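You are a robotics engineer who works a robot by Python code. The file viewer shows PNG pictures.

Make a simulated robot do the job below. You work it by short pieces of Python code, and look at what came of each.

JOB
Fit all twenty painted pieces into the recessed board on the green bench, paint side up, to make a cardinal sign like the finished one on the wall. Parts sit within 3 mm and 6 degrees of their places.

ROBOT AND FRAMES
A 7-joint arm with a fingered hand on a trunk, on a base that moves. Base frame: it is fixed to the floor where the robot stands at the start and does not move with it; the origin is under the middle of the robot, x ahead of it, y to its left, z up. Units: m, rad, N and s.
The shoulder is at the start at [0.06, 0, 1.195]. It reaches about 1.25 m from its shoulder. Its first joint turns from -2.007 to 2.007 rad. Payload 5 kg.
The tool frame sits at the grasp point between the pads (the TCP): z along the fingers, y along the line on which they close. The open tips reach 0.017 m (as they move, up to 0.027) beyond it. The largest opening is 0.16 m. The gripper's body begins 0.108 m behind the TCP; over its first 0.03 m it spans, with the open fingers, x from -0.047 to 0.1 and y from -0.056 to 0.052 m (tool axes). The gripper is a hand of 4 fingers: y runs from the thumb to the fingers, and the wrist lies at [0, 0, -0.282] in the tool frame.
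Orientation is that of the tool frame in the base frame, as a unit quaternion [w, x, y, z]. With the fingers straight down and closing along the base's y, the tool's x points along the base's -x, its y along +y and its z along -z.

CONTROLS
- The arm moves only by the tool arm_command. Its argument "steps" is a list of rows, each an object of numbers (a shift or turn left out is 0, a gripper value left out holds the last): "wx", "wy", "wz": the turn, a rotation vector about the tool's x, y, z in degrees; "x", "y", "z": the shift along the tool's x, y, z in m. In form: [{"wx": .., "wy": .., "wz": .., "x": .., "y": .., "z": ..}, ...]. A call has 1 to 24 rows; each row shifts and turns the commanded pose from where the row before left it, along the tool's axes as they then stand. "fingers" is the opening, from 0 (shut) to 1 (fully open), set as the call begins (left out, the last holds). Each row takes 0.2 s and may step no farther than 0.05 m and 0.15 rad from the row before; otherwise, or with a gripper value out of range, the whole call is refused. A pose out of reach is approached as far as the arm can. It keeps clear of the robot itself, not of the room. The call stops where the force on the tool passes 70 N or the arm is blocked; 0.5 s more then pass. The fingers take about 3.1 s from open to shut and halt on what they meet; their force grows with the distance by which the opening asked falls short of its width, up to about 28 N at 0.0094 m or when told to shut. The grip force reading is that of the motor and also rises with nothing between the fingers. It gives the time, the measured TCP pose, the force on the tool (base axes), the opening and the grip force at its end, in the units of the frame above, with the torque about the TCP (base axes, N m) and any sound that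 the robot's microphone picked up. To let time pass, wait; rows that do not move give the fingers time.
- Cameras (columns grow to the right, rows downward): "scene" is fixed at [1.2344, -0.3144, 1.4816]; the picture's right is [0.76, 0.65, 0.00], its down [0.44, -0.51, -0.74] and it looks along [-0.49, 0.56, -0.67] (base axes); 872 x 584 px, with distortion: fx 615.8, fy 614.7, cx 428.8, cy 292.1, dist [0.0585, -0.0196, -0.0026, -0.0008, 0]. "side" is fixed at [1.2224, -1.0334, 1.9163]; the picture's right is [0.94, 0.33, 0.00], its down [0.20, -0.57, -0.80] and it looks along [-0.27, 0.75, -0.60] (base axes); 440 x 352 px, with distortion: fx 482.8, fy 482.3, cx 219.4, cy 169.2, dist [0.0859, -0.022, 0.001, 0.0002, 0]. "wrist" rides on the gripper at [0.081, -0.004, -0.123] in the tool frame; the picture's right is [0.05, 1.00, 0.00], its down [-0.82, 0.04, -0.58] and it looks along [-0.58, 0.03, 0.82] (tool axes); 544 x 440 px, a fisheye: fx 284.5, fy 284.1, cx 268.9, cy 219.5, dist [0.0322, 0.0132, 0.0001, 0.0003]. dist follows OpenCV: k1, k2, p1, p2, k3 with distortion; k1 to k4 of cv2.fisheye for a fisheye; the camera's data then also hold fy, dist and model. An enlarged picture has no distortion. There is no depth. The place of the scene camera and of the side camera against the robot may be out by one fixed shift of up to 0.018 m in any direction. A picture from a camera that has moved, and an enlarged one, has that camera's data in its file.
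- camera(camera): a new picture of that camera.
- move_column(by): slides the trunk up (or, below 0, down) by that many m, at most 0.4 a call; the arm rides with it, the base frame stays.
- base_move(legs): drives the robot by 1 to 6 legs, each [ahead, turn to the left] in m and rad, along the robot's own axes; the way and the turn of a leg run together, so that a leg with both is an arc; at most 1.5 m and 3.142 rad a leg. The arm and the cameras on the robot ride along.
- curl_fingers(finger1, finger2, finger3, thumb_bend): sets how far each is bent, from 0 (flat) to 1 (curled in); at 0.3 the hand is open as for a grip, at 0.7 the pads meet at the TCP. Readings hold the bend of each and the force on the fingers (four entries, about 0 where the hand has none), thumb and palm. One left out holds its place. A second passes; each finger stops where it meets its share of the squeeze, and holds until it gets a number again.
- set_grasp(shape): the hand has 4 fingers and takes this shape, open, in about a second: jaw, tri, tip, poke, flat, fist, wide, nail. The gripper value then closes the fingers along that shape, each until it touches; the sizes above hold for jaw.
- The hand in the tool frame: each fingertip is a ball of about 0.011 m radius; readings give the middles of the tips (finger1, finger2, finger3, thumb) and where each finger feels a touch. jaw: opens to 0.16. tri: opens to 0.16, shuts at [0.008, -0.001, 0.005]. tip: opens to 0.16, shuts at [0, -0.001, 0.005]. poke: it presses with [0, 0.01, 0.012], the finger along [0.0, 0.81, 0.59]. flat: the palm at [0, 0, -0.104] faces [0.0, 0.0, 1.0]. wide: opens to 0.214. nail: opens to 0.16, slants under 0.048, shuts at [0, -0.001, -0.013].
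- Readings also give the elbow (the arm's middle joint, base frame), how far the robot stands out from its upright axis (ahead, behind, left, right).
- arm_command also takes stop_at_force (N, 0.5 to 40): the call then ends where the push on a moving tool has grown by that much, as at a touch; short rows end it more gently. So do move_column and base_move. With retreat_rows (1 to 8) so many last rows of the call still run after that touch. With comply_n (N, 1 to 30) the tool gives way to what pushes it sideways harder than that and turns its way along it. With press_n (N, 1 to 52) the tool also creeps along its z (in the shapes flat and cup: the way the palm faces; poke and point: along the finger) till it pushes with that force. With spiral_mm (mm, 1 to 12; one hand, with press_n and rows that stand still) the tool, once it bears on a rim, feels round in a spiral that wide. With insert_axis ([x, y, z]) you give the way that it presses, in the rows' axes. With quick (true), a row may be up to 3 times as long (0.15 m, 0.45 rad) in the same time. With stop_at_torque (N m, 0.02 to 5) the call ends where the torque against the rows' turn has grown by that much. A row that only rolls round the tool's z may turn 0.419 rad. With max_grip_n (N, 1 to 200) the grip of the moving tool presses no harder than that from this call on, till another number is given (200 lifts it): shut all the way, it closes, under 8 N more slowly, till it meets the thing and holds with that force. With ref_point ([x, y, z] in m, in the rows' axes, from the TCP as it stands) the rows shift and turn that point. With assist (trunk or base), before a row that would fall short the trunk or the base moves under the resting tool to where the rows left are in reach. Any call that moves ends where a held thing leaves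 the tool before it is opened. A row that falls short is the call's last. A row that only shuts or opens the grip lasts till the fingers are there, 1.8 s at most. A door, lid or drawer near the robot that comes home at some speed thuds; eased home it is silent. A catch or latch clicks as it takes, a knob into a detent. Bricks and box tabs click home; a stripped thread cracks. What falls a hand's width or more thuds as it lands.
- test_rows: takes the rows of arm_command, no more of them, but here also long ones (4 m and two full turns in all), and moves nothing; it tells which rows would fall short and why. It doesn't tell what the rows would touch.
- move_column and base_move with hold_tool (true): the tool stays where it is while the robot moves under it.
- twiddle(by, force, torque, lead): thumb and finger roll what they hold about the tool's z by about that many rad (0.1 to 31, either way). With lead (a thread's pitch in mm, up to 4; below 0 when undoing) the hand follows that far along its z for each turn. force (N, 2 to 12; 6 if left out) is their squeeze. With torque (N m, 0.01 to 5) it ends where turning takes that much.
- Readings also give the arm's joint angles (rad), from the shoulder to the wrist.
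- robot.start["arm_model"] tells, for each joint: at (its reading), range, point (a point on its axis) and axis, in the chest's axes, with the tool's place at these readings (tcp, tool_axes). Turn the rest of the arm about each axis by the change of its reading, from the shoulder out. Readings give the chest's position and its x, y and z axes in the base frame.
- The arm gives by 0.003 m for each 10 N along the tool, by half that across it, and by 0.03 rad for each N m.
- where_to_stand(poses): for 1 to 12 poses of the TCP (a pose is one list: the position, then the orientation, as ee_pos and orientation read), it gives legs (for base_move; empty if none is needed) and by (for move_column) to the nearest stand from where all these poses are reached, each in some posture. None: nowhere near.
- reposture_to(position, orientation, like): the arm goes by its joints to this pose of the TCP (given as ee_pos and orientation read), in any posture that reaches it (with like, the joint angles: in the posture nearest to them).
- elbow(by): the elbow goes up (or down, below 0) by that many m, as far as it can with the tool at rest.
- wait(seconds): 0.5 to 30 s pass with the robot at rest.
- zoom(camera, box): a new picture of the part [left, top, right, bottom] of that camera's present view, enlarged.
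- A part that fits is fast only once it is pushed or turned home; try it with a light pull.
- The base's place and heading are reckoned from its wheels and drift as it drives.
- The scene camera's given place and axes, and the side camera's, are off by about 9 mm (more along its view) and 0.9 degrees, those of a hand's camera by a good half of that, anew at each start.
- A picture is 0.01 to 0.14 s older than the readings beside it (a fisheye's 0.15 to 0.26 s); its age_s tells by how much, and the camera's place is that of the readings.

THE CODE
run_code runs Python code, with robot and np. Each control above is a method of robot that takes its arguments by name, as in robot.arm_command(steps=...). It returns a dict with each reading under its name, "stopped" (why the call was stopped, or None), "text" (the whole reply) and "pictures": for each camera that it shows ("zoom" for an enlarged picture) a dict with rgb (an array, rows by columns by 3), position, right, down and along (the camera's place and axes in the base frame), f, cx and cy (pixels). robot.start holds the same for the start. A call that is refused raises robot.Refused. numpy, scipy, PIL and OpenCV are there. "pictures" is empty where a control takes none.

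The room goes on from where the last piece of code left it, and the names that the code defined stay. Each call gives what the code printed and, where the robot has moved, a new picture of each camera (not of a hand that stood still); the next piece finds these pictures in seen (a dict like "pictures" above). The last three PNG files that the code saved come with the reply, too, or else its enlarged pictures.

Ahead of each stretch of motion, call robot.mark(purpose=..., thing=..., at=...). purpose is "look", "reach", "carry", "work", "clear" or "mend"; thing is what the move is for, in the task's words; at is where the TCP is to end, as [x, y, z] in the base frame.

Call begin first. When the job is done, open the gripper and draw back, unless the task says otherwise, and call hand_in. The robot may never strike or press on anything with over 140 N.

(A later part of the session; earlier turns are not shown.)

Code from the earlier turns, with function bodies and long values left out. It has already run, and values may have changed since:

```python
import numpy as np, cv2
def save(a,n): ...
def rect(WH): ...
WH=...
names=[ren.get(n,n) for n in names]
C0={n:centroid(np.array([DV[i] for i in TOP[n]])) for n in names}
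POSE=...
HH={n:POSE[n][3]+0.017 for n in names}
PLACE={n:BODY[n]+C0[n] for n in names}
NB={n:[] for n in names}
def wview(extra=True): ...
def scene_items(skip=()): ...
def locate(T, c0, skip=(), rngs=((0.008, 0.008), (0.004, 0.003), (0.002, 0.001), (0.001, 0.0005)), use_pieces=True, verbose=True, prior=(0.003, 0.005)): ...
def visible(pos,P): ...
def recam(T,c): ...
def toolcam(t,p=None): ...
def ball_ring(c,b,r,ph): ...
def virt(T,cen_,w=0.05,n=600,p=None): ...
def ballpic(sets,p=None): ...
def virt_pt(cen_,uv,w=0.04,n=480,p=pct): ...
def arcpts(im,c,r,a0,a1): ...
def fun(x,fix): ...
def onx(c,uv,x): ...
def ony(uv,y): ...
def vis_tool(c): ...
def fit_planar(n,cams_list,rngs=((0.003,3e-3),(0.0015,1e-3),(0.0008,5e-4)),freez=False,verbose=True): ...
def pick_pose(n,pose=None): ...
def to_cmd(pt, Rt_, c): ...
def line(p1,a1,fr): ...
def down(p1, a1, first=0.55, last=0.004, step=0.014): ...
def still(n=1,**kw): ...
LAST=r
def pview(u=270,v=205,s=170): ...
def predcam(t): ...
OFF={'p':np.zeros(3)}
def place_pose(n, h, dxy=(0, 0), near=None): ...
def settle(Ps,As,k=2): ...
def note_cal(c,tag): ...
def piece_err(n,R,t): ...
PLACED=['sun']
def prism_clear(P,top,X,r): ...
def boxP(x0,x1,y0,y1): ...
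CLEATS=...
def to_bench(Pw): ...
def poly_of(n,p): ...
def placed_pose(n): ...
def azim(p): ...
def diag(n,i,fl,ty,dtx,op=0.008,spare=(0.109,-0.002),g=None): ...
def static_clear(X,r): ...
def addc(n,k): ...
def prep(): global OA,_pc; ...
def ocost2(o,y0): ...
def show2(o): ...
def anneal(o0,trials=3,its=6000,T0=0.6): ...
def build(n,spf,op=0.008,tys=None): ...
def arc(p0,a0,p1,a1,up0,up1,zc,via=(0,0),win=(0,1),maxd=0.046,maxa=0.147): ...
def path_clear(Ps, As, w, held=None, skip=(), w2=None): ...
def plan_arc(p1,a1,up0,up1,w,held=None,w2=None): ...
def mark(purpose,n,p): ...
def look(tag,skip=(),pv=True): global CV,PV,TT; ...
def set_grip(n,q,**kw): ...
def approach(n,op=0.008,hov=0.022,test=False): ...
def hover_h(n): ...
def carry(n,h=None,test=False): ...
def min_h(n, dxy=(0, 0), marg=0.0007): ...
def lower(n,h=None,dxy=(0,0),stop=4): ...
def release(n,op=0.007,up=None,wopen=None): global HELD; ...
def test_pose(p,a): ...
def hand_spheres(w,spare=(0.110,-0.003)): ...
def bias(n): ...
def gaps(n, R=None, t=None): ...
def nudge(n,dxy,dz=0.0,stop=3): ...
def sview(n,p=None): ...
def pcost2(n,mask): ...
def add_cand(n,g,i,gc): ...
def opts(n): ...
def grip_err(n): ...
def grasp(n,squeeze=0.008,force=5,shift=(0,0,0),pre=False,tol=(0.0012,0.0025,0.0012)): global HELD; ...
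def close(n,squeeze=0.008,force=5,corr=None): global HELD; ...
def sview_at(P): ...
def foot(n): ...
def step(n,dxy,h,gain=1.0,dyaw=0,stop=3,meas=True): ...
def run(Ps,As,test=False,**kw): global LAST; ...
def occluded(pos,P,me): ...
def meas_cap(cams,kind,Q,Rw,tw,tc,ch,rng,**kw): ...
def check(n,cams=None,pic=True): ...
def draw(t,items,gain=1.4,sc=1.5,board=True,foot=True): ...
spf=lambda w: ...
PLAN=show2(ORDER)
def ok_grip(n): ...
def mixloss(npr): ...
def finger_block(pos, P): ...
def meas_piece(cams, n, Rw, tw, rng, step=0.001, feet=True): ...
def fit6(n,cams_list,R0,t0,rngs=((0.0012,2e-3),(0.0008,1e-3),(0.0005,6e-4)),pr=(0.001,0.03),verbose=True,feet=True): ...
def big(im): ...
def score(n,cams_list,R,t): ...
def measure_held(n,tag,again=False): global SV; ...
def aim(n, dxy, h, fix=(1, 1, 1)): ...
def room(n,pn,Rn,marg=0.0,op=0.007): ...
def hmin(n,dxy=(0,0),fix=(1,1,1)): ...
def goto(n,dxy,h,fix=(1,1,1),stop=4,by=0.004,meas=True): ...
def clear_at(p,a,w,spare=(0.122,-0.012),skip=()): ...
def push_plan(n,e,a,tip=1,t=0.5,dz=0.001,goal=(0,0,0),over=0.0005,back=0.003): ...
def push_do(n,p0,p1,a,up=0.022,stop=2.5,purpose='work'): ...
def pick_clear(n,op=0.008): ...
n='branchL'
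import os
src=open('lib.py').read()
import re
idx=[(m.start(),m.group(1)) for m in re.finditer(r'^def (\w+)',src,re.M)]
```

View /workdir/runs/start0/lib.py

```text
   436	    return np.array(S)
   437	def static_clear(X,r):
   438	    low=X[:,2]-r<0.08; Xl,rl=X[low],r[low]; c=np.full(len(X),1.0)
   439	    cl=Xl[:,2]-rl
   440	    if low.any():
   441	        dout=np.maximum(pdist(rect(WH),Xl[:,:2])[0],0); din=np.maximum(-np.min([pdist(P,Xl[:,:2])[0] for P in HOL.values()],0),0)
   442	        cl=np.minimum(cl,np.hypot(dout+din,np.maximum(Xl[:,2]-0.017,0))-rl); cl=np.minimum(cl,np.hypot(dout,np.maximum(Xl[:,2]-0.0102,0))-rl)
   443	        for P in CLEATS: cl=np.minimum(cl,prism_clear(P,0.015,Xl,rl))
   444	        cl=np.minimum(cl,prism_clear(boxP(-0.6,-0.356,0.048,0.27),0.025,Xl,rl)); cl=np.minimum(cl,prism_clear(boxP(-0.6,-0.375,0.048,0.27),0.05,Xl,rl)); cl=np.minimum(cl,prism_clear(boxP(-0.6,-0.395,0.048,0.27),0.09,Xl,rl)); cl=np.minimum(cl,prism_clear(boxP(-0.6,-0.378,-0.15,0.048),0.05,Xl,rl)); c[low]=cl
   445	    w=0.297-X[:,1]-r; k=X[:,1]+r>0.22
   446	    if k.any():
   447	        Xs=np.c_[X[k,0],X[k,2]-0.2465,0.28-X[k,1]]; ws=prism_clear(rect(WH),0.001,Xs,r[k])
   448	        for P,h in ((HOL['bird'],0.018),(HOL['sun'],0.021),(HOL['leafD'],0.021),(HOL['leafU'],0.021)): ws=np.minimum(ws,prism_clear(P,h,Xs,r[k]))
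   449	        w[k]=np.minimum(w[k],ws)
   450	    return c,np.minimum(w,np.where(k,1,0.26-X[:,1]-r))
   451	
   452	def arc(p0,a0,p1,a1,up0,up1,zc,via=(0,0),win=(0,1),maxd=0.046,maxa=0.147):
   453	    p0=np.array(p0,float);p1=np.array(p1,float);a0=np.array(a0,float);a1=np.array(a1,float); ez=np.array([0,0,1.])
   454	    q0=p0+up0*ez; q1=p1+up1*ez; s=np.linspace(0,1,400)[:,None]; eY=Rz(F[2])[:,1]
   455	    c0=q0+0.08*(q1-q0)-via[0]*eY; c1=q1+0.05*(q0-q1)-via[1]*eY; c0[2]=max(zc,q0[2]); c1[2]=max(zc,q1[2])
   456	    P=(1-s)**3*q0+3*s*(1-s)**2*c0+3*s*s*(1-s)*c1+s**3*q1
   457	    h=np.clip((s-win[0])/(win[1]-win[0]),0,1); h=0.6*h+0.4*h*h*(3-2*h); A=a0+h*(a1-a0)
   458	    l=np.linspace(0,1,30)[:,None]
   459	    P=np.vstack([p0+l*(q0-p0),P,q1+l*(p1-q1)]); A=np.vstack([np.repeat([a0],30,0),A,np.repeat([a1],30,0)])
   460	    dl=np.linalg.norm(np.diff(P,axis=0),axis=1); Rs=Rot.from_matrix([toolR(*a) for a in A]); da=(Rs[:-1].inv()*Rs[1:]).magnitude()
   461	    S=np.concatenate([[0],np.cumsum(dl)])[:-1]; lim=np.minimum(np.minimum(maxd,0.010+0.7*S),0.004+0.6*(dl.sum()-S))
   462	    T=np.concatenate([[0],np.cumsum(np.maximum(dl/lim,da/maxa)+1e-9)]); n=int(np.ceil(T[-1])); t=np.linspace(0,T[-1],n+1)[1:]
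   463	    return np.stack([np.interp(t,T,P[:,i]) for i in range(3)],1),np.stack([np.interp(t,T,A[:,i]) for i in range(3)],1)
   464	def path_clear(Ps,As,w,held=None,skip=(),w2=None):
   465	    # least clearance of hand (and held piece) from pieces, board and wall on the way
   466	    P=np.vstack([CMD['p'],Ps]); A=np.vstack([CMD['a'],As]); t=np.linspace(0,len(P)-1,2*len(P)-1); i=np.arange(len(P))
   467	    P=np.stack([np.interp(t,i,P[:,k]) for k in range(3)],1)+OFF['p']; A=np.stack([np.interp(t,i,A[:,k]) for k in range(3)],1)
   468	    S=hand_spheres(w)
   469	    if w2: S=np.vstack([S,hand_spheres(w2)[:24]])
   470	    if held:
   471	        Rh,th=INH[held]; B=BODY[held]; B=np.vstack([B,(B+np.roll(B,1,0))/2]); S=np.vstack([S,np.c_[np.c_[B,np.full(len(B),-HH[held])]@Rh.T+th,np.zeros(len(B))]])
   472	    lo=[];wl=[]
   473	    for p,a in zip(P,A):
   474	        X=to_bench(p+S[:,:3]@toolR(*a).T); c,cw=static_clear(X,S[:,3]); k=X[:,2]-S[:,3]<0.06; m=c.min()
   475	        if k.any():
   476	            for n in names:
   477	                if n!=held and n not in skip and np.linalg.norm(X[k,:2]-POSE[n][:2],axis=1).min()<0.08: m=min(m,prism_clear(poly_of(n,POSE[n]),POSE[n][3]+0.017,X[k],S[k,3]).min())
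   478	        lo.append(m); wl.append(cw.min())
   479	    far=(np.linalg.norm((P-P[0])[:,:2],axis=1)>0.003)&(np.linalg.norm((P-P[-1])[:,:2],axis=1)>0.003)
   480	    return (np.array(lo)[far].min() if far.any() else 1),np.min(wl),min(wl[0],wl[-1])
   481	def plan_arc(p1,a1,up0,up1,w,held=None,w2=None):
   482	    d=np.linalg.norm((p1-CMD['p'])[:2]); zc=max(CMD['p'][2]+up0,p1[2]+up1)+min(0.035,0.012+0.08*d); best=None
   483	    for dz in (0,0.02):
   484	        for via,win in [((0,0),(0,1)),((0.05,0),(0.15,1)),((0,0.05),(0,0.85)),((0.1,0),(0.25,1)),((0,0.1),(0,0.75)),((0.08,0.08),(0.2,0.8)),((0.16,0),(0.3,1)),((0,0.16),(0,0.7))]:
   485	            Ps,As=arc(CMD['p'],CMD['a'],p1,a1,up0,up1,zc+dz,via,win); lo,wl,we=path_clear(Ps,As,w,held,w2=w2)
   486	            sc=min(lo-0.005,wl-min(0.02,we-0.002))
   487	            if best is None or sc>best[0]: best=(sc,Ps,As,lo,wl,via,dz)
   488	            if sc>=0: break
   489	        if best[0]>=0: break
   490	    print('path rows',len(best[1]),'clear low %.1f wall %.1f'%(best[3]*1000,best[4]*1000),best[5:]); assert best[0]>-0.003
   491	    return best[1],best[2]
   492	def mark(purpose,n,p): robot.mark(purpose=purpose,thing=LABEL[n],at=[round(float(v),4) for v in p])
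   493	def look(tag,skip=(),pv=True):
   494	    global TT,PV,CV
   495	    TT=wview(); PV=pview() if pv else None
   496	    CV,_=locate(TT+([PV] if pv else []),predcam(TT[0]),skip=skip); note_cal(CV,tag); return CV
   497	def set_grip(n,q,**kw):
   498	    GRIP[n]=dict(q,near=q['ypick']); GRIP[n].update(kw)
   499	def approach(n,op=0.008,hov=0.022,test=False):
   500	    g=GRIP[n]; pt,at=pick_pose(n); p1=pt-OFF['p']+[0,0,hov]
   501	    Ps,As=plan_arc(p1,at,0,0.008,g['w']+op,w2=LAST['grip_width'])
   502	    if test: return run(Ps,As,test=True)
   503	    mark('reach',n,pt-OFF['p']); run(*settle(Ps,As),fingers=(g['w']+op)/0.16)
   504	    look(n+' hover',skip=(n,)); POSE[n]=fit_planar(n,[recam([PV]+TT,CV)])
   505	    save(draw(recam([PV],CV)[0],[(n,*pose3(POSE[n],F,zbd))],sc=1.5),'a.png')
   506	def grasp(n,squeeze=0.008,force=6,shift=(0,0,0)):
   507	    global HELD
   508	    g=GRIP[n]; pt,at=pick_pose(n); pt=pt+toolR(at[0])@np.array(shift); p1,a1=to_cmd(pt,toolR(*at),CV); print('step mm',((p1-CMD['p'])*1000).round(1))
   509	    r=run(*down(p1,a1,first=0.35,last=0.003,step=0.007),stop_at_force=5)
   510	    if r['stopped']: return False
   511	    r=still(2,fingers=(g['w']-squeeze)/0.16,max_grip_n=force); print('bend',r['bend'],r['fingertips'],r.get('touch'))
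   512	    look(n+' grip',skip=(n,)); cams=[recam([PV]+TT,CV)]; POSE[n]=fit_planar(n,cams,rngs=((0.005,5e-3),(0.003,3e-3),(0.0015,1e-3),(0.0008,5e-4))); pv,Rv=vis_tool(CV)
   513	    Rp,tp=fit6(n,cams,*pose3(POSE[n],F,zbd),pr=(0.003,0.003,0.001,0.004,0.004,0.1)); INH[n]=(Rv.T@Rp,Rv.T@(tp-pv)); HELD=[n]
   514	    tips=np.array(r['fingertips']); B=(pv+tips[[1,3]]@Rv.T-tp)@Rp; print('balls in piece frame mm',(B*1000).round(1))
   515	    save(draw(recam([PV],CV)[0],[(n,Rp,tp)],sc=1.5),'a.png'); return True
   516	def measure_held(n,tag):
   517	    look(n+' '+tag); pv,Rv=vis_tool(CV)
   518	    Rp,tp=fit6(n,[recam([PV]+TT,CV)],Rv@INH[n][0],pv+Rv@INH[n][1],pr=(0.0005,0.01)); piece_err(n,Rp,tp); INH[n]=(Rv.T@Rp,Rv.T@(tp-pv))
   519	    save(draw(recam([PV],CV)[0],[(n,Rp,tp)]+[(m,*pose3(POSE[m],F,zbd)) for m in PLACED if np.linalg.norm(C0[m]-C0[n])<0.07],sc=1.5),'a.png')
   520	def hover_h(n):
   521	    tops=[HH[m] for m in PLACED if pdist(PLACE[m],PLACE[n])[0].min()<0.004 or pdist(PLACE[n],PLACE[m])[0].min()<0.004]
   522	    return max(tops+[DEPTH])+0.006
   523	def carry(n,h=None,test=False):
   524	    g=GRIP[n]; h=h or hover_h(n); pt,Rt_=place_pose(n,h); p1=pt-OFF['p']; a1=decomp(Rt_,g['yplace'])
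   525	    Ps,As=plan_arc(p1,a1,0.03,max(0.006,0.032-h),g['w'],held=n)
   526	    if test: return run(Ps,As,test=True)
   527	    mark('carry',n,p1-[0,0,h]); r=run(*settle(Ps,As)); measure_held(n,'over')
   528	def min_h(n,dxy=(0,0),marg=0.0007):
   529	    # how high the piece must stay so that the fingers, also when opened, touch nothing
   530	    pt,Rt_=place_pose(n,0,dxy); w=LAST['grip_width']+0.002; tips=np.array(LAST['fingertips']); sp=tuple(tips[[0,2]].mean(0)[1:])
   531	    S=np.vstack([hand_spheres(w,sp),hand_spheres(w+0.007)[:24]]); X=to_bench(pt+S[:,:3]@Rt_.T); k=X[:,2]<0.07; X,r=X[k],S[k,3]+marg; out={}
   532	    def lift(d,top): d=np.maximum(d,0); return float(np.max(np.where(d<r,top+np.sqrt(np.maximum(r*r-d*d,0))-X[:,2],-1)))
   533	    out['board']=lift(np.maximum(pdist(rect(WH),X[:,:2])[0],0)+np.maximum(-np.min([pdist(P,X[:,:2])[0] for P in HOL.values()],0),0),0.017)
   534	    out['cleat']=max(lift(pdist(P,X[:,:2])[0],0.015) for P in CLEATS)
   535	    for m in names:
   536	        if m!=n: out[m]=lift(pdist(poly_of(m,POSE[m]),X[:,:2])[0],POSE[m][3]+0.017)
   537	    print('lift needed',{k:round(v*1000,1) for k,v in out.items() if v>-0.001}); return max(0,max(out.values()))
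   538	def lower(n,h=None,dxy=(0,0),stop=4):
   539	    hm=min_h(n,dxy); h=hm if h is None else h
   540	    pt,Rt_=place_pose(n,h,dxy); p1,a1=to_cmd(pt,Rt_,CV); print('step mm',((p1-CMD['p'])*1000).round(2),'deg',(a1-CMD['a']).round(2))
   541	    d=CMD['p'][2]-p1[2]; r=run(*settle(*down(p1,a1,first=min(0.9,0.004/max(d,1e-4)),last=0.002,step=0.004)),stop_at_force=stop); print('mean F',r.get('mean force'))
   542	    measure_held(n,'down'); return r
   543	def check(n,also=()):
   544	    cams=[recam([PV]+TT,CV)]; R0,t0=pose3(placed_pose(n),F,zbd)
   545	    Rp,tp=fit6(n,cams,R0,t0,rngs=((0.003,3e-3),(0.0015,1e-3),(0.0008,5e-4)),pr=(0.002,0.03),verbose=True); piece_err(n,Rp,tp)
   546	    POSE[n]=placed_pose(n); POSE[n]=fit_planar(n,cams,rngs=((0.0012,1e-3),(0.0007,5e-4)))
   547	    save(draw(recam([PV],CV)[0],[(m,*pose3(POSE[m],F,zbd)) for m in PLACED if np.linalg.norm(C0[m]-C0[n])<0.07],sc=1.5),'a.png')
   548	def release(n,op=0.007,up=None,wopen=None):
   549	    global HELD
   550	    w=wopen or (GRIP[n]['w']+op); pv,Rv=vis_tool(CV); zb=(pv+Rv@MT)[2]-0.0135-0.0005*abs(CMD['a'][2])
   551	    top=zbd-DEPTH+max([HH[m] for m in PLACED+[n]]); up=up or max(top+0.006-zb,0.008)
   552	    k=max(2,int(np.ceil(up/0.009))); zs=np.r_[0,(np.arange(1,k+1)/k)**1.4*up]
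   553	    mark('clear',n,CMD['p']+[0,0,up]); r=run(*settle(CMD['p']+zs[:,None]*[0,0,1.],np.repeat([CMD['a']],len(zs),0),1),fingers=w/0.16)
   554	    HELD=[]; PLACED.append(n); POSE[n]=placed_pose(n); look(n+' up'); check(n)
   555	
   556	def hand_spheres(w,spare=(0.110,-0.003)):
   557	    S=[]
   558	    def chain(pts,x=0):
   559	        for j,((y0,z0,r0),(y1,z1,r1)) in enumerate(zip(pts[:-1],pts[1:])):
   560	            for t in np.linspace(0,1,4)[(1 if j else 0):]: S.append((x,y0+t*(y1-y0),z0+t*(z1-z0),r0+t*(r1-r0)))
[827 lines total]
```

View /workdir/runs/start0/lib.py

```text
   560	            for t in np.linspace(0,1,4)[(1 if j else 0):]: S.append((x,y0+t*(y1-y0),z0+t*(z1-z0),r0+t*(r1-r0)))
   561	    def nail(tip,hub,sg,along,back):
   562	        d=np.array(tip[:2])-hub[:2]; d/=np.linalg.norm(d); b=np.array([d[1],-d[0]])*sg; p=np.array(tip[:2])+along*d+back*b
   563	        for x in (-0.003,0.003): S.append((x,p[0],p[1],0.0015))
   564	    k=0.066-w
   565	    th=[(-(w/2+0.013),0.0039,0.0125),(-0.052+0.38*k,-0.021+0.03*k,0.0135),(-0.066+0.27*k,-0.059+0.08*k,0.016),(-0.042,-0.105,0.016)]
   566	    fi=[(w/2+0.0105,0.0063,0.011),(0.057-0.42*k,-0.018+0.05*k,0.012),(0.064-0.27*k,-0.054+0.1*k,0.014),(0.04,-0.1,0.014)]
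   567	    chain(th); nail(th[0],th[1],-1,0.0112,0.0082); chain(fi); nail(fi[0],fi[1],1,0.0097,0.0072)
   568	    for x in (-0.03,0.03): chain([(spare[0],spare[1],0.0115),(spare[0]-0.008,spare[1]-0.027,0.013),(0.082,-0.062,0.014),(0.04,-0.1,0.014)],x)
   569	    for z in (-0.125,-0.15):
   570	        for x,y in [(-0.03,0.032),(0.03,0.032),(0,0.032),(-0.032,0),(0.032,0),(-0.03,-0.02),(0.03,-0.02),(-0.018,-0.038),(0.018,-0.038)]: S.append((x,y,z,0.02))
   571	        for y in (-0.012,0.012): S.append((-0.055,y,z-0.008,0.012))
   572	    S+=[(0.088,-0.004,-0.135,0.02),(0.06,0,-0.14,0.015),(0,0,-0.19,0.04),(0,0,-0.23,0.045),(0,0,-0.282,0.068)]
   573	    return np.array(S)
   574	
   575	def bias(n):
   576	    # unit-ish shift that brings the piece up to the walls and placed neighbours
   577	    rows=[(v,l) for w,v,l in NB[n] if w=='wall' or w in PLACED]
   578	    if not rows: return np.zeros(2)
   579	    N=np.array([v for v,l in rows]); W=np.sqrt(np.array([l for v,l in rows])/0.02)
   580	    b=np.linalg.solve((N*W[:,None]**2).T@N+0.15*np.eye(2),(N*W[:,None]**2).sum(0)); return b/max(1,np.linalg.norm(b)/1.3)
   581	def gaps(n,R=None,t=None):
   582	    # least gap (mm) from the piece's foot to the wall and to each placed neighbour
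   583	    if R is None: pv,Rv=vis_tool(CV); R=Rv@INH[n][0]; t=pv+Rv@INH[n][1]
   584	    B=offs(BODY[n],-0.0008); L=np.linspace(0,1,8)[:-1,None,None]; B=(B+L*(np.roll(B,-1,0)-B)).reshape(-1,2)
   585	    X=W2B(np.c_[B,np.full(len(B),-HH[n]+0.0016)]@R.T+t,F); out={'wall':(-pdist(hole_of(n),X)[0]).min()-0.0008}
   586	    for m in PLACED:
   587	        if m!=n:
   588	            d=pdist(poly_of(m,POSE[m]),X)[0].min()-0.0008
   589	            if d<0.004: out[m]=d
   590	    print('gaps',{k:round(float(v)*1000,2) for k,v in out.items()}); return out
   591	def nudge(n,dxy,dz=0.0,stop=3):
   592	    pv,Rv=vis_tool(CV); b=pv+Rv@INH[n][1]-(Rv@INH[n][0])[:,2]*HH[n]; d=C0[n]+dxy-W2B(b,F)
   593	    p1=CMD['p']+np.r_[R2(F[2])@d,dz]; print('nudge mm',(d*1000).round(2))
   594	    r=run(*settle(*line(p1,CMD['a'],[0.5,1])),stop_at_force=stop); print('mean F',r.get('mean force')); measure_held(n,'home'); gaps(n); return r
   595	
   596	def grip_err(n):
   597	    g=GRIP[n]; pv,Rv=vis_tool(CV); pt,at=pick_pose(n); e=toolR(at[0]).T@((pv+Rv@MT)-(pt+toolR(*at)@MT)); print('grip error mm (x side, y along pinch, z down)',(e*1000).round(2),'deg',(decomp(Rv,at[0])-at).round(2)); return e
   598	def grasp(n,squeeze=0.008,force=5,shift=(0,0,0),pre=False,tol=(0.0012,0.0025,0.0012)):
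   599	    global HELD
   600	    g=GRIP[n]; pt,at=pick_pose(n); pt=pt+toolR(at[0])@np.array(shift); p1,a1=to_cmd(pt,toolR(*at),CV); print('step mm',((p1-CMD['p'])*1000).round(1))
   601	    Ps,As=down(p1,a1,first=0.35,last=0.003,step=0.007)
   602	    r=run(*(settle(Ps,As) if pre else (Ps,As)),stop_at_force=5)
   603	    if r['stopped']: return False
   604	    if pre:
   605	        look(n+' around',skip=(n,)); POSE[n]=fit_planar(n,[recam([PV]+TT,CV)]); e=grip_err(n)-np.array(shift)
   606	        if (np.abs(e)>tol).any(): print('outside tolerance'); return False
   607	    return close(n,squeeze,force)
   608	def close(n,squeeze=0.008,force=5,corr=None):
   609	    global HELD
   610	    g=GRIP[n]
   611	    if corr is not None: run(*line(CMD['p']-toolR(CMD['a'][0])@np.array(corr),CMD['a'],[1]),stop_at_force=5)
   612	    r=still(2,fingers=(g['w']-squeeze)/0.16,max_grip_n=force); print('bend',r['bend'],r['fingertips'],r.get('touch'))
   613	    look(n+' grip',skip=(n,)); cams=[recam([PV]+TT,CV)]; POSE[n]=fit_planar(n,cams,rngs=((0.005,5e-3),(0.003,3e-3),(0.0015,1e-3),(0.0008,5e-4))); pv,Rv=vis_tool(CV)
   614	    Rp,tp=fit6(n,cams,*pose3(POSE[n],F,zbd),pr=(0.003,0.003,0.001,0.004,0.004,0.1)); INH[n]=(Rv.T@Rp,Rv.T@(tp-pv)); HELD=[n]
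   615	    tips=np.array(r['fingertips']); B=(pv+tips[[1,3]]@Rv.T-tp)@Rp; print('balls in piece frame mm',(B*1000).round(1).tolist()); grip_err(n)
   616	    save(draw(recam([PV],CV)[0],[(n,Rp,tp)],sc=1.5),'a.png'); return True
   617	
   618	def sview_at(P): return adj(zoomat('scene',*proj(adj(S0,corr['S']),P)),corr['S'])
   619	def measure_held(n,tag,again=False):
   620	    global SV
   621	    if not again: look(n+' '+tag)
   622	    pv,Rv=vis_tool(CV); R0,t0=Rv@INH[n][0],pv+Rv@INH[n][1]; SV=sview_at(t0)
   623	    R0,t0=fit6(n,[recam([PV]+TT,CV)],R0,t0,pr=(0.0005,0.01),verbose=again is False and tag=='over')
   624	    Rp,tp=fit6(n,[recam([PV]+TT,CV),[SV]],R0,t0,rngs=((0.001,1e-3),(0.0006,4e-4)),pr=(0.0005,0.01)); piece_err(n,Rp,tp); INH[n]=(Rv.T@Rp,Rv.T@(tp-pv))
   625	    it=[(n,Rp,tp)]+[(m,*pose3(POSE[m],F,zbd)) for m in PLACED if np.linalg.norm(C0[m]-C0[n])<0.07]
   626	    a=draw(recam([PV],CV)[0],it,sc=1.5); b=draw(SV,it[:1],sc=1.4)[:816,200:1020]; save(np.hstack([a[:len(b)],b]),'a.png')
   627	
   628	def foot(n):
   629	    pv,Rv=vis_tool(CV); R=Rv@INH[n][0]; b=pv+Rv@INH[n][1]-R[:,2]*HH[n]
   630	    return W2B(b,F)-C0[n],b[2]-zbd+DEPTH,np.degrees(Rot.from_matrix(Rz(-F[2])@R).as_rotvec())
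   631	def step(n,dxy,h,gain=1.0,dyaw=0,stop=3,meas=True):
   632	    e,h0,rv=foot(n); d=(np.array(dxy)-e)*gain; p1=CMD['p']+np.r_[R2(F[2])@d,h-h0]; print('step mm',(d*1000).round(2),round((h-h0)*1000,2))
   633	    dz=h0-h; a1=CMD['a']+[dyaw,0,0]
   634	    Ps,As=down(p1,a1,first=min(0.9,0.002/dz),last=0.0015,step=0.004) if dz>0.002 else line(p1,a1,[0.5,1])
   635	    r=run(*settle(Ps,As),stop_at_force=stop); print('mean F',r.get('mean force'),r.get('touch'))
   636	    if meas: measure_held(n,'down'); gaps(n)
   637	    return r
   638	
   639	def occluded(pos,P,me):
   640	    bad=np.zeros(len(P),bool)
   641	    if len(P)==0: return bad
   642	    for m in PLACED:
   643	        if m==me or np.linalg.norm(W2B(P.mean(0),F)-POSE[m][:2])>0.13: continue
   644	        Q=offs(poly_of(m,POSE[m]),0.0001); zt=zbd+POSE[m][3]+0.0005
   645	        for f in (0.0,0.25,0.5,0.75,1.0):
   646	            z=P[:,2]+f*(zt-P[:,2]); X=P+(pos-P)*((z-P[:,2])/(pos[2]-P[:,2]))[:,None]; bad|=(pdist(Q,W2B(X,F))[0]<0)&(P[:,2]<zt)&(f>0)
   647	    return bad
   648	_meas_cap0=globals().get('_meas_cap0') or meas_cap
   649	def meas_cap(cams,kind,Q,Rw,tw,tc,ch,rng,**kw):
   650	    E,K,r,P=_meas_cap0(cams,kind,Q,Rw,tw,tc,ch,rng,**kw)
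   651	    me=min(PLACED,key=lambda m:np.linalg.norm(W2B(tw,F)-POSE[m][:2])) if PLACED else None
   652	    if me and np.linalg.norm(W2B(tw,F)-POSE[me][:2])>0.008: me=None
   653	    k=~occluded(cams[0]['position'],P,me); return E[k],K[k],r[k],P[k]
   654	def check(n,cams=None,pic=True):
   655	    R0,t0=pose3(placed_pose(n),F,zbd); cams=cams or [recam([PV]+TT,CV),[sview_at(t0)]]
   656	    Rp,tp=fit6(n,cams,R0,t0,rngs=((0.002,2e-3),(0.0012,1e-3),(0.0007,5e-4)),pr=(0.002,0.02),verbose=True); piece_err(n,Rp,tp)
   657	    POSE[n]=np.r_[W2B(tp,F),Rot.from_matrix(Rz(-F[2])@Rp).as_rotvec()[2],HH[n]-DEPTH]; POSE[n]=fit_planar(n,cams,rngs=((0.0007,5e-4),),verbose=False); POSE[n][3]=HH[n]-DEPTH
   658	    print(n,'seated at',((POSE[n][:2]-C0[n])*1000).round(2),round(np.degrees(POSE[n][2]),2))
   659	    if pic:
   660	        it=[(m,*pose3(POSE[m],F,zbd)) for m in PLACED if np.linalg.norm(C0[m]-C0[n])<0.07 and m!=n]+[(n,*pose3(POSE[n],F,zbd))]
   661	        a=draw(recam([PV],CV)[0],it,sc=1.5,foot=False); b=draw(cams[-1][0],it,sc=1.4,foot=False)[:816,200:1020]; save(np.hstack([a[:len(b)],b]),'a.png')
   662	    return cams
   663	def draw(t,items,gain=1.4,sc=1.5,board=True,foot=True):
   664	    im=cv2.resize(np.clip(t['rgb']*gain,0,255).astype(np.uint8),None,fx=sc,fy=sc,interpolation=cv2.INTER_CUBIC)
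   665	    def dots(P,col,step=0.003):
   666	        for a,b in zip(P,np.roll(P,-1,0)):
   667	            k=max(2,int(np.linalg.norm(b-a)/step)); X=a+np.linspace(0,1,k)[:,None]*(b-a)
   668	            X=X[((X-t['position'])@t['along'])>0.02]
   669	            for q in proj(t,X):
   670	                if abs(q).max()<5000: cv2.circle(im,tuple(int(round(v)) for v in ((q+0.5)*sc-0.5)*8),8,col,-1,cv2.LINE_AA,3)
   671	    for j,(n,Rw,tw) in enumerate(items):
   672	        Q=capQ(n,DV,gb); dots(np.c_[Q,np.full(len(Q),-ch)]@Rw.T+tw,(0,255,255))
   673	        if foot and j==0: dots(np.c_[BODY[n],np.full(len(Q),-HH[n]+0.0016)]@Rw.T+tw,(255,0,255))
   674	    if board and foot:
   675	        for P in holesD(DV,ga).values(): dots(B2W(P,zbd,F),(0,0,255))
   676	    return im
   677	
   678	def hand_spheres(w,spare=(0.102,0.002)):
   679	    S=[]
   680	    def chain(pts,x=0):
   681	        for j,((y0,z0,r0),(y1,z1,r1)) in enumerate(zip(pts[:-1],pts[1:])):
   682	            for t in np.linspace(0,1,4)[(1 if j else 0):]: S.append((x,y0+t*(y1-y0),z0+t*(z1-z0),r0+t*(r1-r0)))
   683	    def nail(tip,hub,sg,along,back):
   684	        d=np.array(tip[:2])-hub[:2]; d/=np.linalg.norm(d); b=np.array([d[1],-d[0]])*sg; p=np.array(tip[:2])+along*d+back*b
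   685	        for x in (-0.003,0.003): S.append((x,p[0],p[1],0.0015))
   686	    k=0.066-w
   687	    th=[(-(w/2+0.013),0.0039,0.0125),(-0.052+0.38*k,-0.021+0.03*k,0.0135),(-0.066+0.27*k,-0.059+0.08*k,0.016),(-0.042,-0.105,0.016)]
   688	    fi=[(w/2+0.0105,0.0063,0.011),(0.057-0.42*k,-0.018+0.05*k,0.012),(0.064-0.27*k,-0.054+0.1*k,0.014),(0.04,-0.1,0.014)]
   689	    chain(th); nail(th[0],th[1],-1,0.0112,0.0082); chain(fi); nail(fi[0],fi[1],1,0.0097,0.0072)
   690	    for x in (-0.03,0.03): chain([(spare[0],spare[1],0.0115),(spare[0]-0.008,spare[1]-0.027,0.013),(0.082,-0.062,0.014),(0.04,-0.1,0.014)],x)
   691	    for z in (-0.125,-0.15):
   692	        for x,y in [(-0.03,0.032),(0.03,0.032),(0,0.032),(-0.032,0),(0.032,0),(-0.03,-0.02),(0.03,-0.02),(-0.018,-0.038),(0.018,-0.038)]: S.append((x,y,z,0.02))
   693	        for y in (-0.012,0.012): S.append((-0.055,y,z-0.008,0.012))
   694	    S+=[(0.088,-0.004,-0.135,0.02),(0.06,0,-0.14,0.015),(0,0,-0.19,0.04),(0,0,-0.23,0.045),(0,0,-0.282,0.068)]
   695	    return np.array(S)
   696	
   697	def mixloss(npr):
   698	    def rho(z):
   699	        r=np.stack([np.log1p(z),1/(1+z),-1/(1+z)**2]); r[0,-npr:]=z[-npr:]; r[1,-npr:]=1; r[2,-npr:]=0; return r
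   700	    return rho
   701	HB=0.0016
   702	def finger_block(pos,P):
   703	    # sample points hidden by the hand (as the wrist camera places it)
   704	    pv,Rv=vis_tool(CV); tips=np.array(LAST['fingertips']); S=hand_spheres(LAST['grip_width']-0.0005,tuple(tips[[0,2]].mean(0)[1:]))[:44]
   705	    C=pv+S[:,:3]@Rv.T; d=P-pos; L=np.linalg.norm(d,axis=1); d=d/L[:,None]; t=np.clip((C-pos)@d.T,0,L[None]); dist=np.linalg.norm(C[:,None]-pos-t[...,None]*d[None],axis=2)
   706	    return (dist<S[:,3:4]+0.0002).any(0)
   707	def meas_piece(cams,n,Rw,tw,rng,step=0.001,feet=True):
   708	    # cap outline by colour (or by any sharp step where the colour fails) and the near foot edges
   709	    Q=capQ(n,DV,gb); pos=cams[0]['position']; me=n if n in PLACED else None
   710	    E,S=cap_samples(Q,step); n3=np.hstack([normals(Q),np.zeros((len(Q),1))])[E]@Rw.T; PP=[];LL=[]
   711	    for k in range(3):
   712	        A,B=cap_lines(Q,E,np.full(len(E),k),tc,ch); PP.append((A+S[:,None]*(B-A))@Rw.T+tw); LL.append((A,B))
   713	    T=(B-A)@Rw.T; T/=np.linalg.norm(T,axis=1,keepdims=True); v=PP[1]-pos; m=np.cross(T,v); m*=np.sign((m*n3).sum(1))[:,None]
   714	    K=np.argmax(np.stack([(p*m).sum(1) for p in PP],1),1); ii=np.arange(len(E)); P=np.array(PP)[K,ii]; A=np.array([l[0] for l in LL])[K,ii]; B=np.array([l[1] for l in LL])[K,ii]
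   715	    typ=np.where(K>0,0,1); face=-(v*n3).sum(1)/np.linalg.norm(v,axis=1)
   716	    if feet:
   717	        k=face>0.12; Bd=np.c_[BODY[n],np.full(len(Q),-HH[n]+HB)]; A2=Bd[E[k]]; B2=Bd[(E[k]+1)%len(Q)]; P2=(A2+S[k,None]*(B2-A2))@Rw.T+tw
   718	        P=np.vstack([P,P2]); A=np.vstack([A,A2]); B=np.vstack([B,B2]); T=np.vstack([T,T[k]]); n3=np.vstack([n3,n3[k]]); typ=np.r_[typ,np.full(k.sum(),2)]; E=np.r_[E,E[k]]; face=np.r_[face,face[k]]
   719	    ok=~occluded(pos,P,me)&~finger_block(pos,P)&~((typ==1)&(face<0.1))
   720	    X=P+(pos-P)*((zbd-P[:,2])/(pos[2]-P[:,2]))[:,None]; low=P[:,2]<zbd+0.0003
[827 lines total]
```

```python
im=np.full((900,1300,3),255,np.uint8)
def px(P): return np.round((np.atleast_2d(P)*[1,-1]*1500+[700,380])).astype(np.int32)
cv2.polylines(im,[px(rect(WH))],True,(0,0,0),1)
for P in CLEATS: cv2.polylines(im,[px(P)],True,(100,100,100),1)
for n in names:
    cv2.polylines(im,[px(PLACE[n])],True,(0,0,255),1); cv2.putText(im,n,tuple(px(C0[n])[0]-[18,0]),0,0.35,(0,0,0),1)
    P=poly_of(n,POSE[n])
    if n in PLACED: cv2.polylines(im,[px(P)],True,(0,160,0),2)
    else: cv2.polylines(im,[px(P)],True,(255,0,0),1); cv2.putText(im,n,tuple(px(POSE[n][:2])[0]-[18,0]),0,0.4,(0,0,0),1)
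save(im,'plan.png')
n='branchL'; print(NB[n]); print(bias(n)); measure_held(n,'down'); gaps(n)
print({k:round(v*1000,1) for k,v in HH.items()})
```

```text
[('wall', array([ 0.16970064, -0.98549566]), np.float64(0.034912367741225435)), ('wall', array([ 0.16970064, -0.98549566]), np.float64(0.034912367741225435)), ('branchR', array([0.92607091, 0.37734953]), np.float64(0.015696809368729185)), ('branchR', array([0.92607091, 0.37734953]), np.float64(0.015696809368729185)), ('belly2', array([-0.36661715,  0.9303719 ]), np.float64(0.024412302239864198)), ('belly2', array([-0.36661715,  0.9303719 ]), np.float64(0.024412302239864198)), ('wall', array([-0.89396812,  0.44813056]), np.float64(0.012876343960103242)), ('wall', array([-0.89396812,  0.44813056]), np.float64(0.012876343960103242))]
[-1.00937735 -0.81924195]
locate [ 0.3 -0.6  0.   4.2  1.7 -1.8] {'head': (29, 0.13), 'board': (539, 0.16)}
branchL down vis-cmd [-2.74 -0.37 -2.52] [-0.1   0.13  0.23]
starts [(111, 99), (92, 0), (87, -2), (83, 2)]
branchL fit6 mm [-0.02 -0.   -0.05] deg [0.27 0.03 0.02] [{f0: (47, 0.0), f1: (11, -0.1), f3: (20, -0.02)}, {f2: (27, 0.01), f3: (20, 0.02), n1: (13, -0.15), b1: (25, 0.04)}]
branchL off mm top [0.19 0.46] bottom [-0.14  0.89] over floor 3.22 tilt/yaw [1.23 0.93 0.28]
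in-hand drift mm [-0.04  0.    0.03] deg [ 0.23 -0.06  0.12]
gaps {'wall': 0.15}
{'branchR': np.float64(20.4), 'belly2': np.float64(19.9), 'branchL': np.float64(20.1), 'breast': np.float64(23.0), 'leafD': np.float64(25.9), 'crest': np.float64(25.0), 'leafU': np.float64(25.5), 'wingR': np.float64(21.4), 'neck': np.float64(23.4), 'sun': np.float64(26.3), 'wingP1': np.float64(21.8), 'belly1': np.float64(21.1), 'mask': np.float64(23.4), 'tailR': np.float64(18.7), 'head': np.float64(24.7), 'back': np.float64(22.7), 'wingP2': np.float64(22.4), 'rump': np.float64(19.5), 'tailP': np.float64(19.1), 'beak': np.float64(24.7)}
at 87 s; pictures: plan.png, a.png
```

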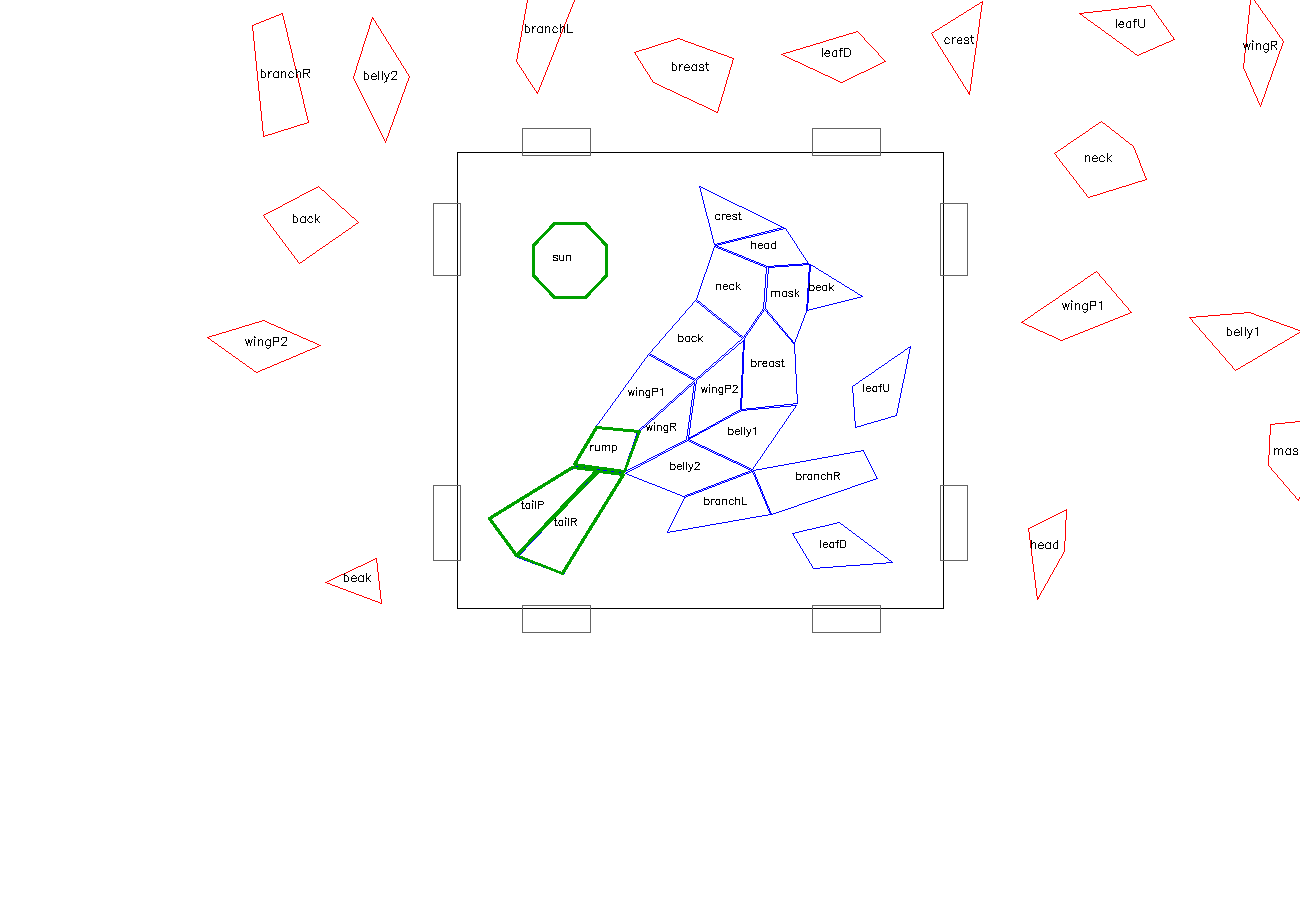

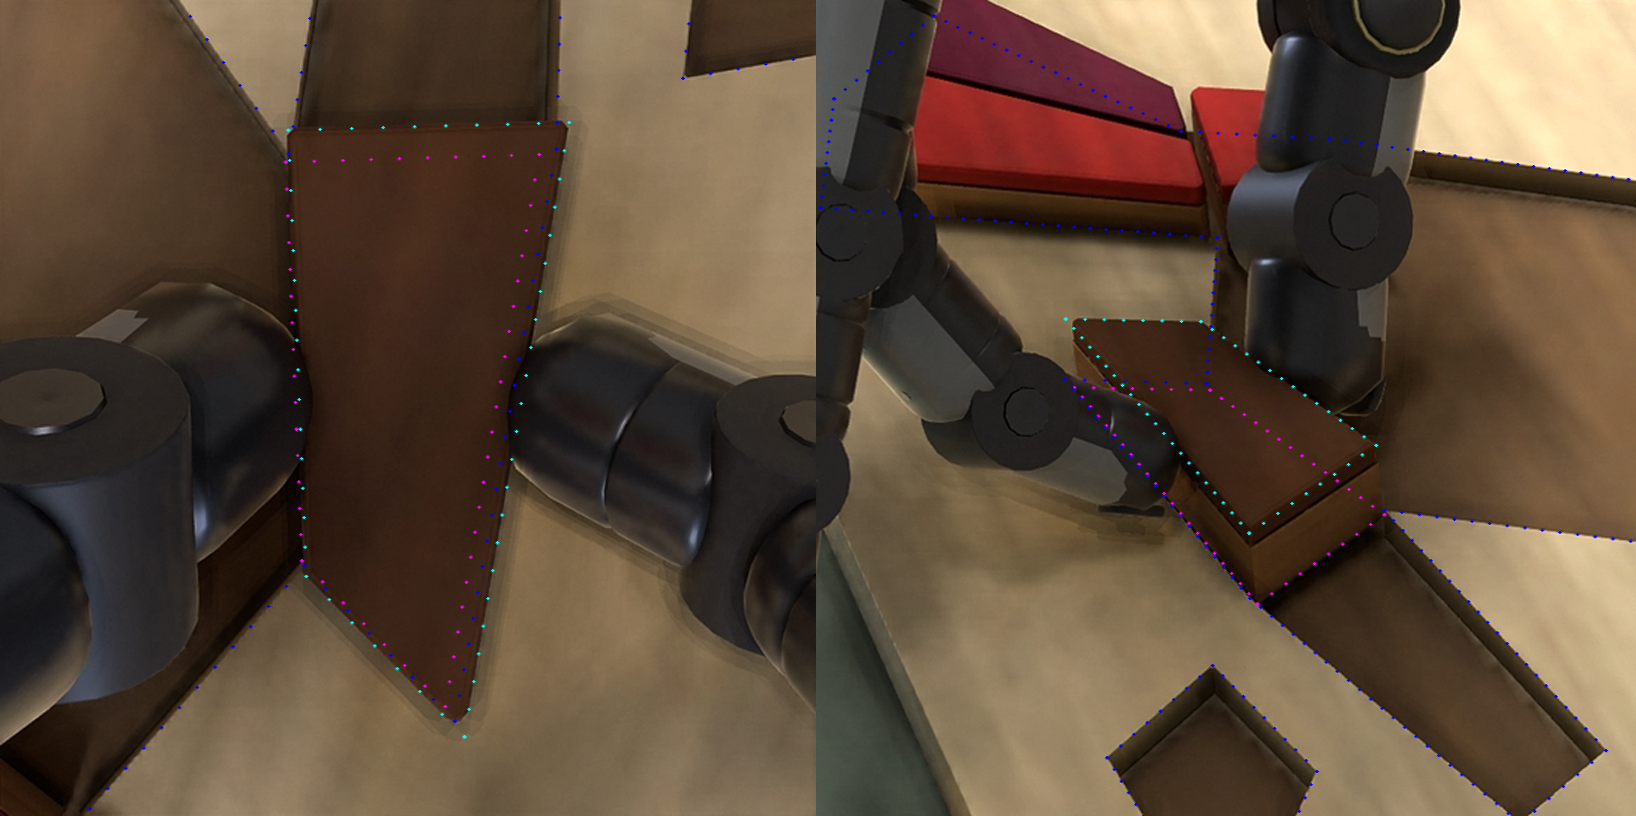

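```python
release('branchL')
n='belly2'; print(PLAN[n]); set_grip(n,PLAN[n]); pick_clear(n)
```

```text
t 89.2 F [0.2, -0.2, 0.0] w 0.0301 ff [0.1, 0.0, 0.0, 0.0, 0.0, 0.0] bend [0.02, 0.62, 0.02, 0.62] q [-0.202, 0.67, 0.176, 2.56, 1.258, -0.696, 1.578] err [-1.2 -0.2 -1.6] trunk -0.55
locate [-0.3 -0.5  0.5  6.2  1.6 -1.3] {'head': (41, 0.18), 'board': (623, 0.14)}
branchL up vis-cmd [-3.25 -0.05 -2.07] [-0.07  0.14  0.34]
branchL fit6 mm [0.35 0.33 0.38] deg [ 0.44 -0.37  1.28] [{f0: (64, 0.01), f1: (16, 0.03), f2: (43, 0.16), f3: (16, 0.2)}, {f2: (33, 0.02), f3: (7, -0.04), n0: (27, 0.26), n1: (18, -0.01), b1: (11, 0.22)}]
branchL off mm top [0.18 0.44] bottom [0.23 0.64] over floor 0.38 tilt/yaw [ 0.55 -0.16  1.28]
branchL seated at [-0.18  0.38] 1.3
{'i': np.int64(129), 'w': np.float64(0.03563736724853517), 'mid': array([-0.0028493 ,  0.00106486]), 'yaw': np.float64(240.0), 'ty': 25, 'tx': np.float64(-2.3252619659831693), 'dz': np.float64(0.0016), 'ypick': np.float64(154.16049737597092), 'yplace': np.float64(240.00000000000003), 'rel': np.float64(57.31433857982546), 'rel2': np.float64(167.05010508316275), 'l0': np.float64(0.002), 'cs': np.float64(0.0030030401088596017), 'cw': np.float64(0.013084300550746785), 'cp': array([0.01054594, 1.        , 0.05057891, 0.12730647, 0.22093904,
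       0.32115482, 0.42046649, 0.52417971, 0.39747143, 0.08590906,
       0.39611679, 0.50249868, 0.57450448, 0.23868486, 0.46133761,
       0.07209456, 0.15273947, 0.11817655, 0.22907384, 0.27612129]), 'cq': array([0.29600123, 1.        , 0.28169341, 0.23324935, 0.34427143,
       0.16446607, 0.31084119, 0.22588025, 0.18582318, 0.08590906,
       0.19142698, 0.252155  , 0.22419144, 0.23846186, 0.18660326,
       0.19035719, 0.22639379, 0.21172387, 0.22968082, 0.24986775]), 'lq': array([0.        , 0.        , 0.00287249, 0.        , 0.        ,
       0.        , 0.        , 0.0090161 , 0.        , 0.        ,
       0.        , 0.01614021, 0.        , 0.        , 0.        ,
       0.        , 0.02010072, 0.        , 0.        , 0.        ]), 'lp': array([0., 0., 0., 0., 0., 0., 0., 0., 0., 0., 0., 0., 0., 0., 0., 0., 0.,
       0., 0., 0.]), 'c': np.float64(0.7639105650087995), 'drop': np.float64(0.0028724922199944714)}
belly2 angles [154.2  25.   -2.3]
clearance mm {'board': (3.0, [3, -39, 17])}
  wall 11.0 [-0.03    0.122  -0.012   0.0115]
clearance mm {'board': (3.1, [3, -33, 17])}
  wall 13.6 [-0.03    0.106  -0.001   0.0115]
at 89 s; pictures: scene, wrist, side, a.png
```

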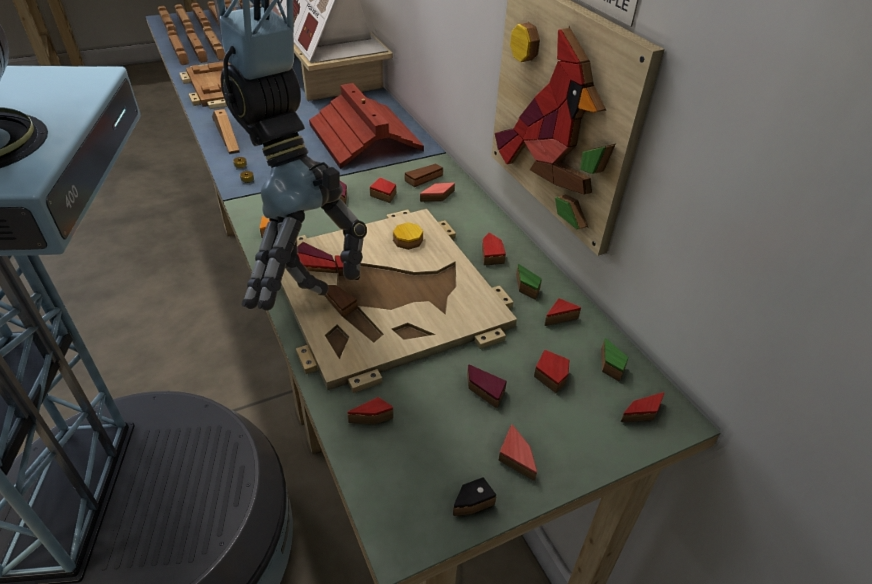

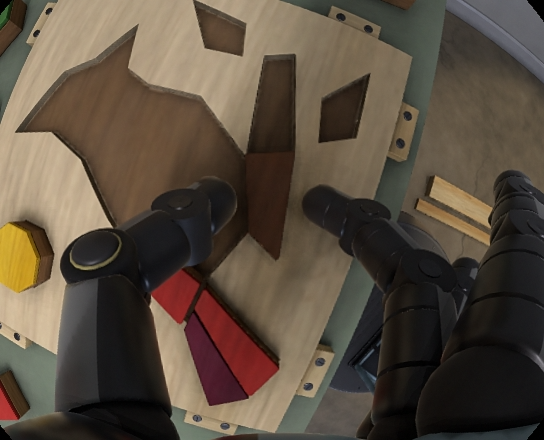

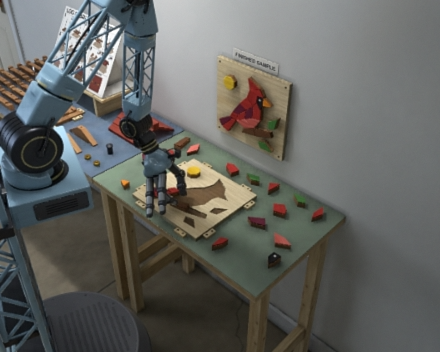

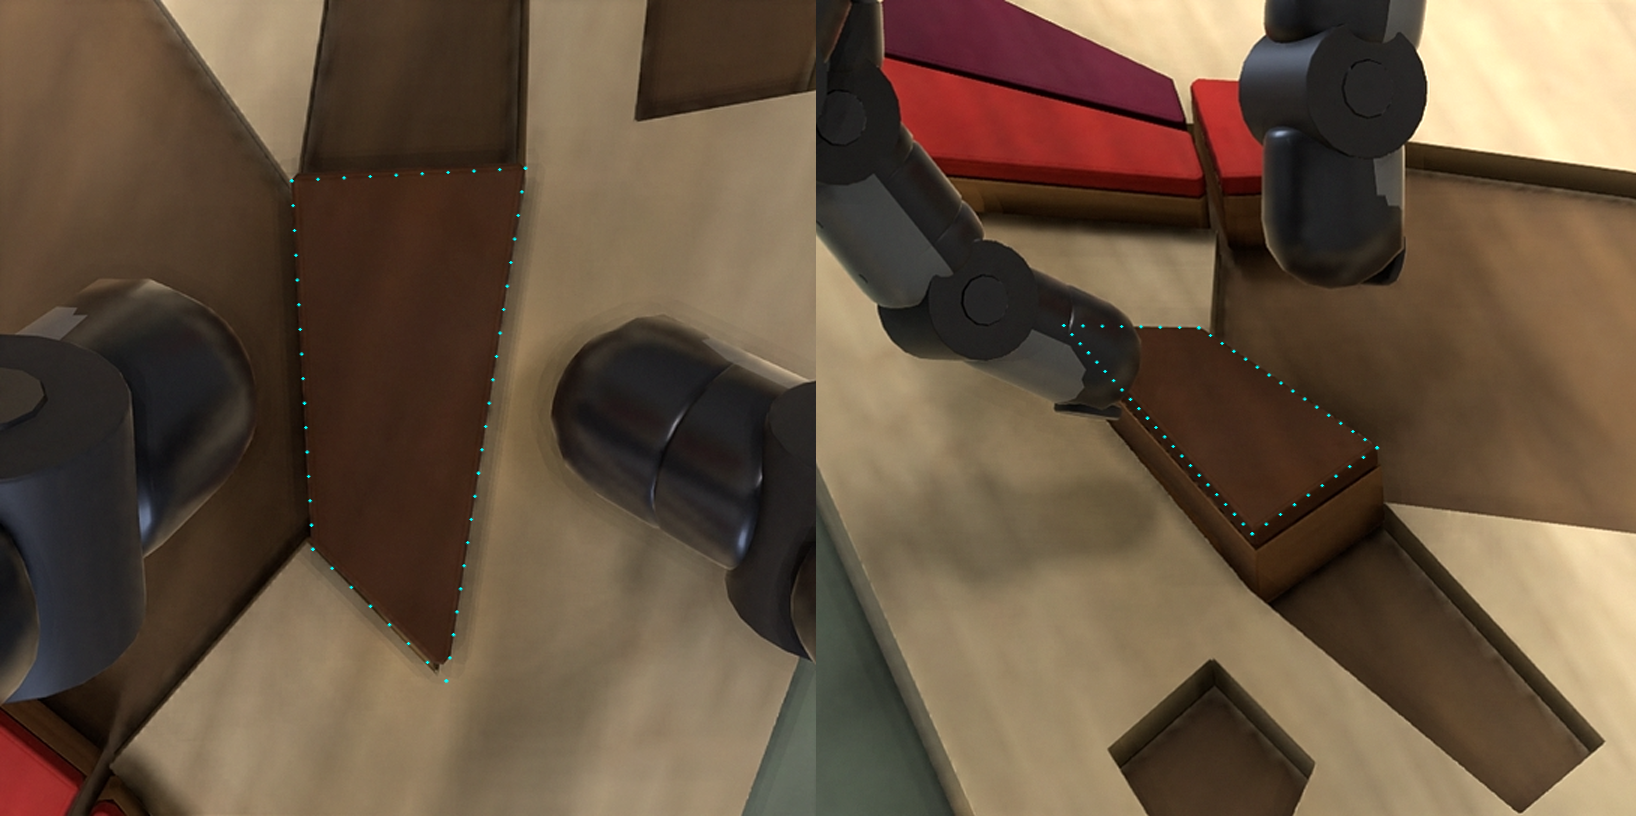

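```python
n='belly2'; print(LAST['fingertips']); OFF['p']=np.array([-0.002,-0.0005,-0.0015])
if approach(n,test=True): approach(n)
```

```text
[[0.0297, 0.1237, -0.0137], [0.0004, 0.0269, 0.007], [-0.0301, 0.1231, -0.0127], [0.0001, -0.029, 0.0051]]
path rows 32 clear low 16.6 wall 14.1 ((0, 0.05), 0)
32 would fall short: row 1, 2, 3 (row 1: joint 4 at its end (1 is at the shoulder); short by 0.004 m and 0.105 rad; another posture of the arm reaches the last pose; with assist the robot looks for a place from which the rows are in reach)
at 89 s; pictures: scene, wrist, side
```

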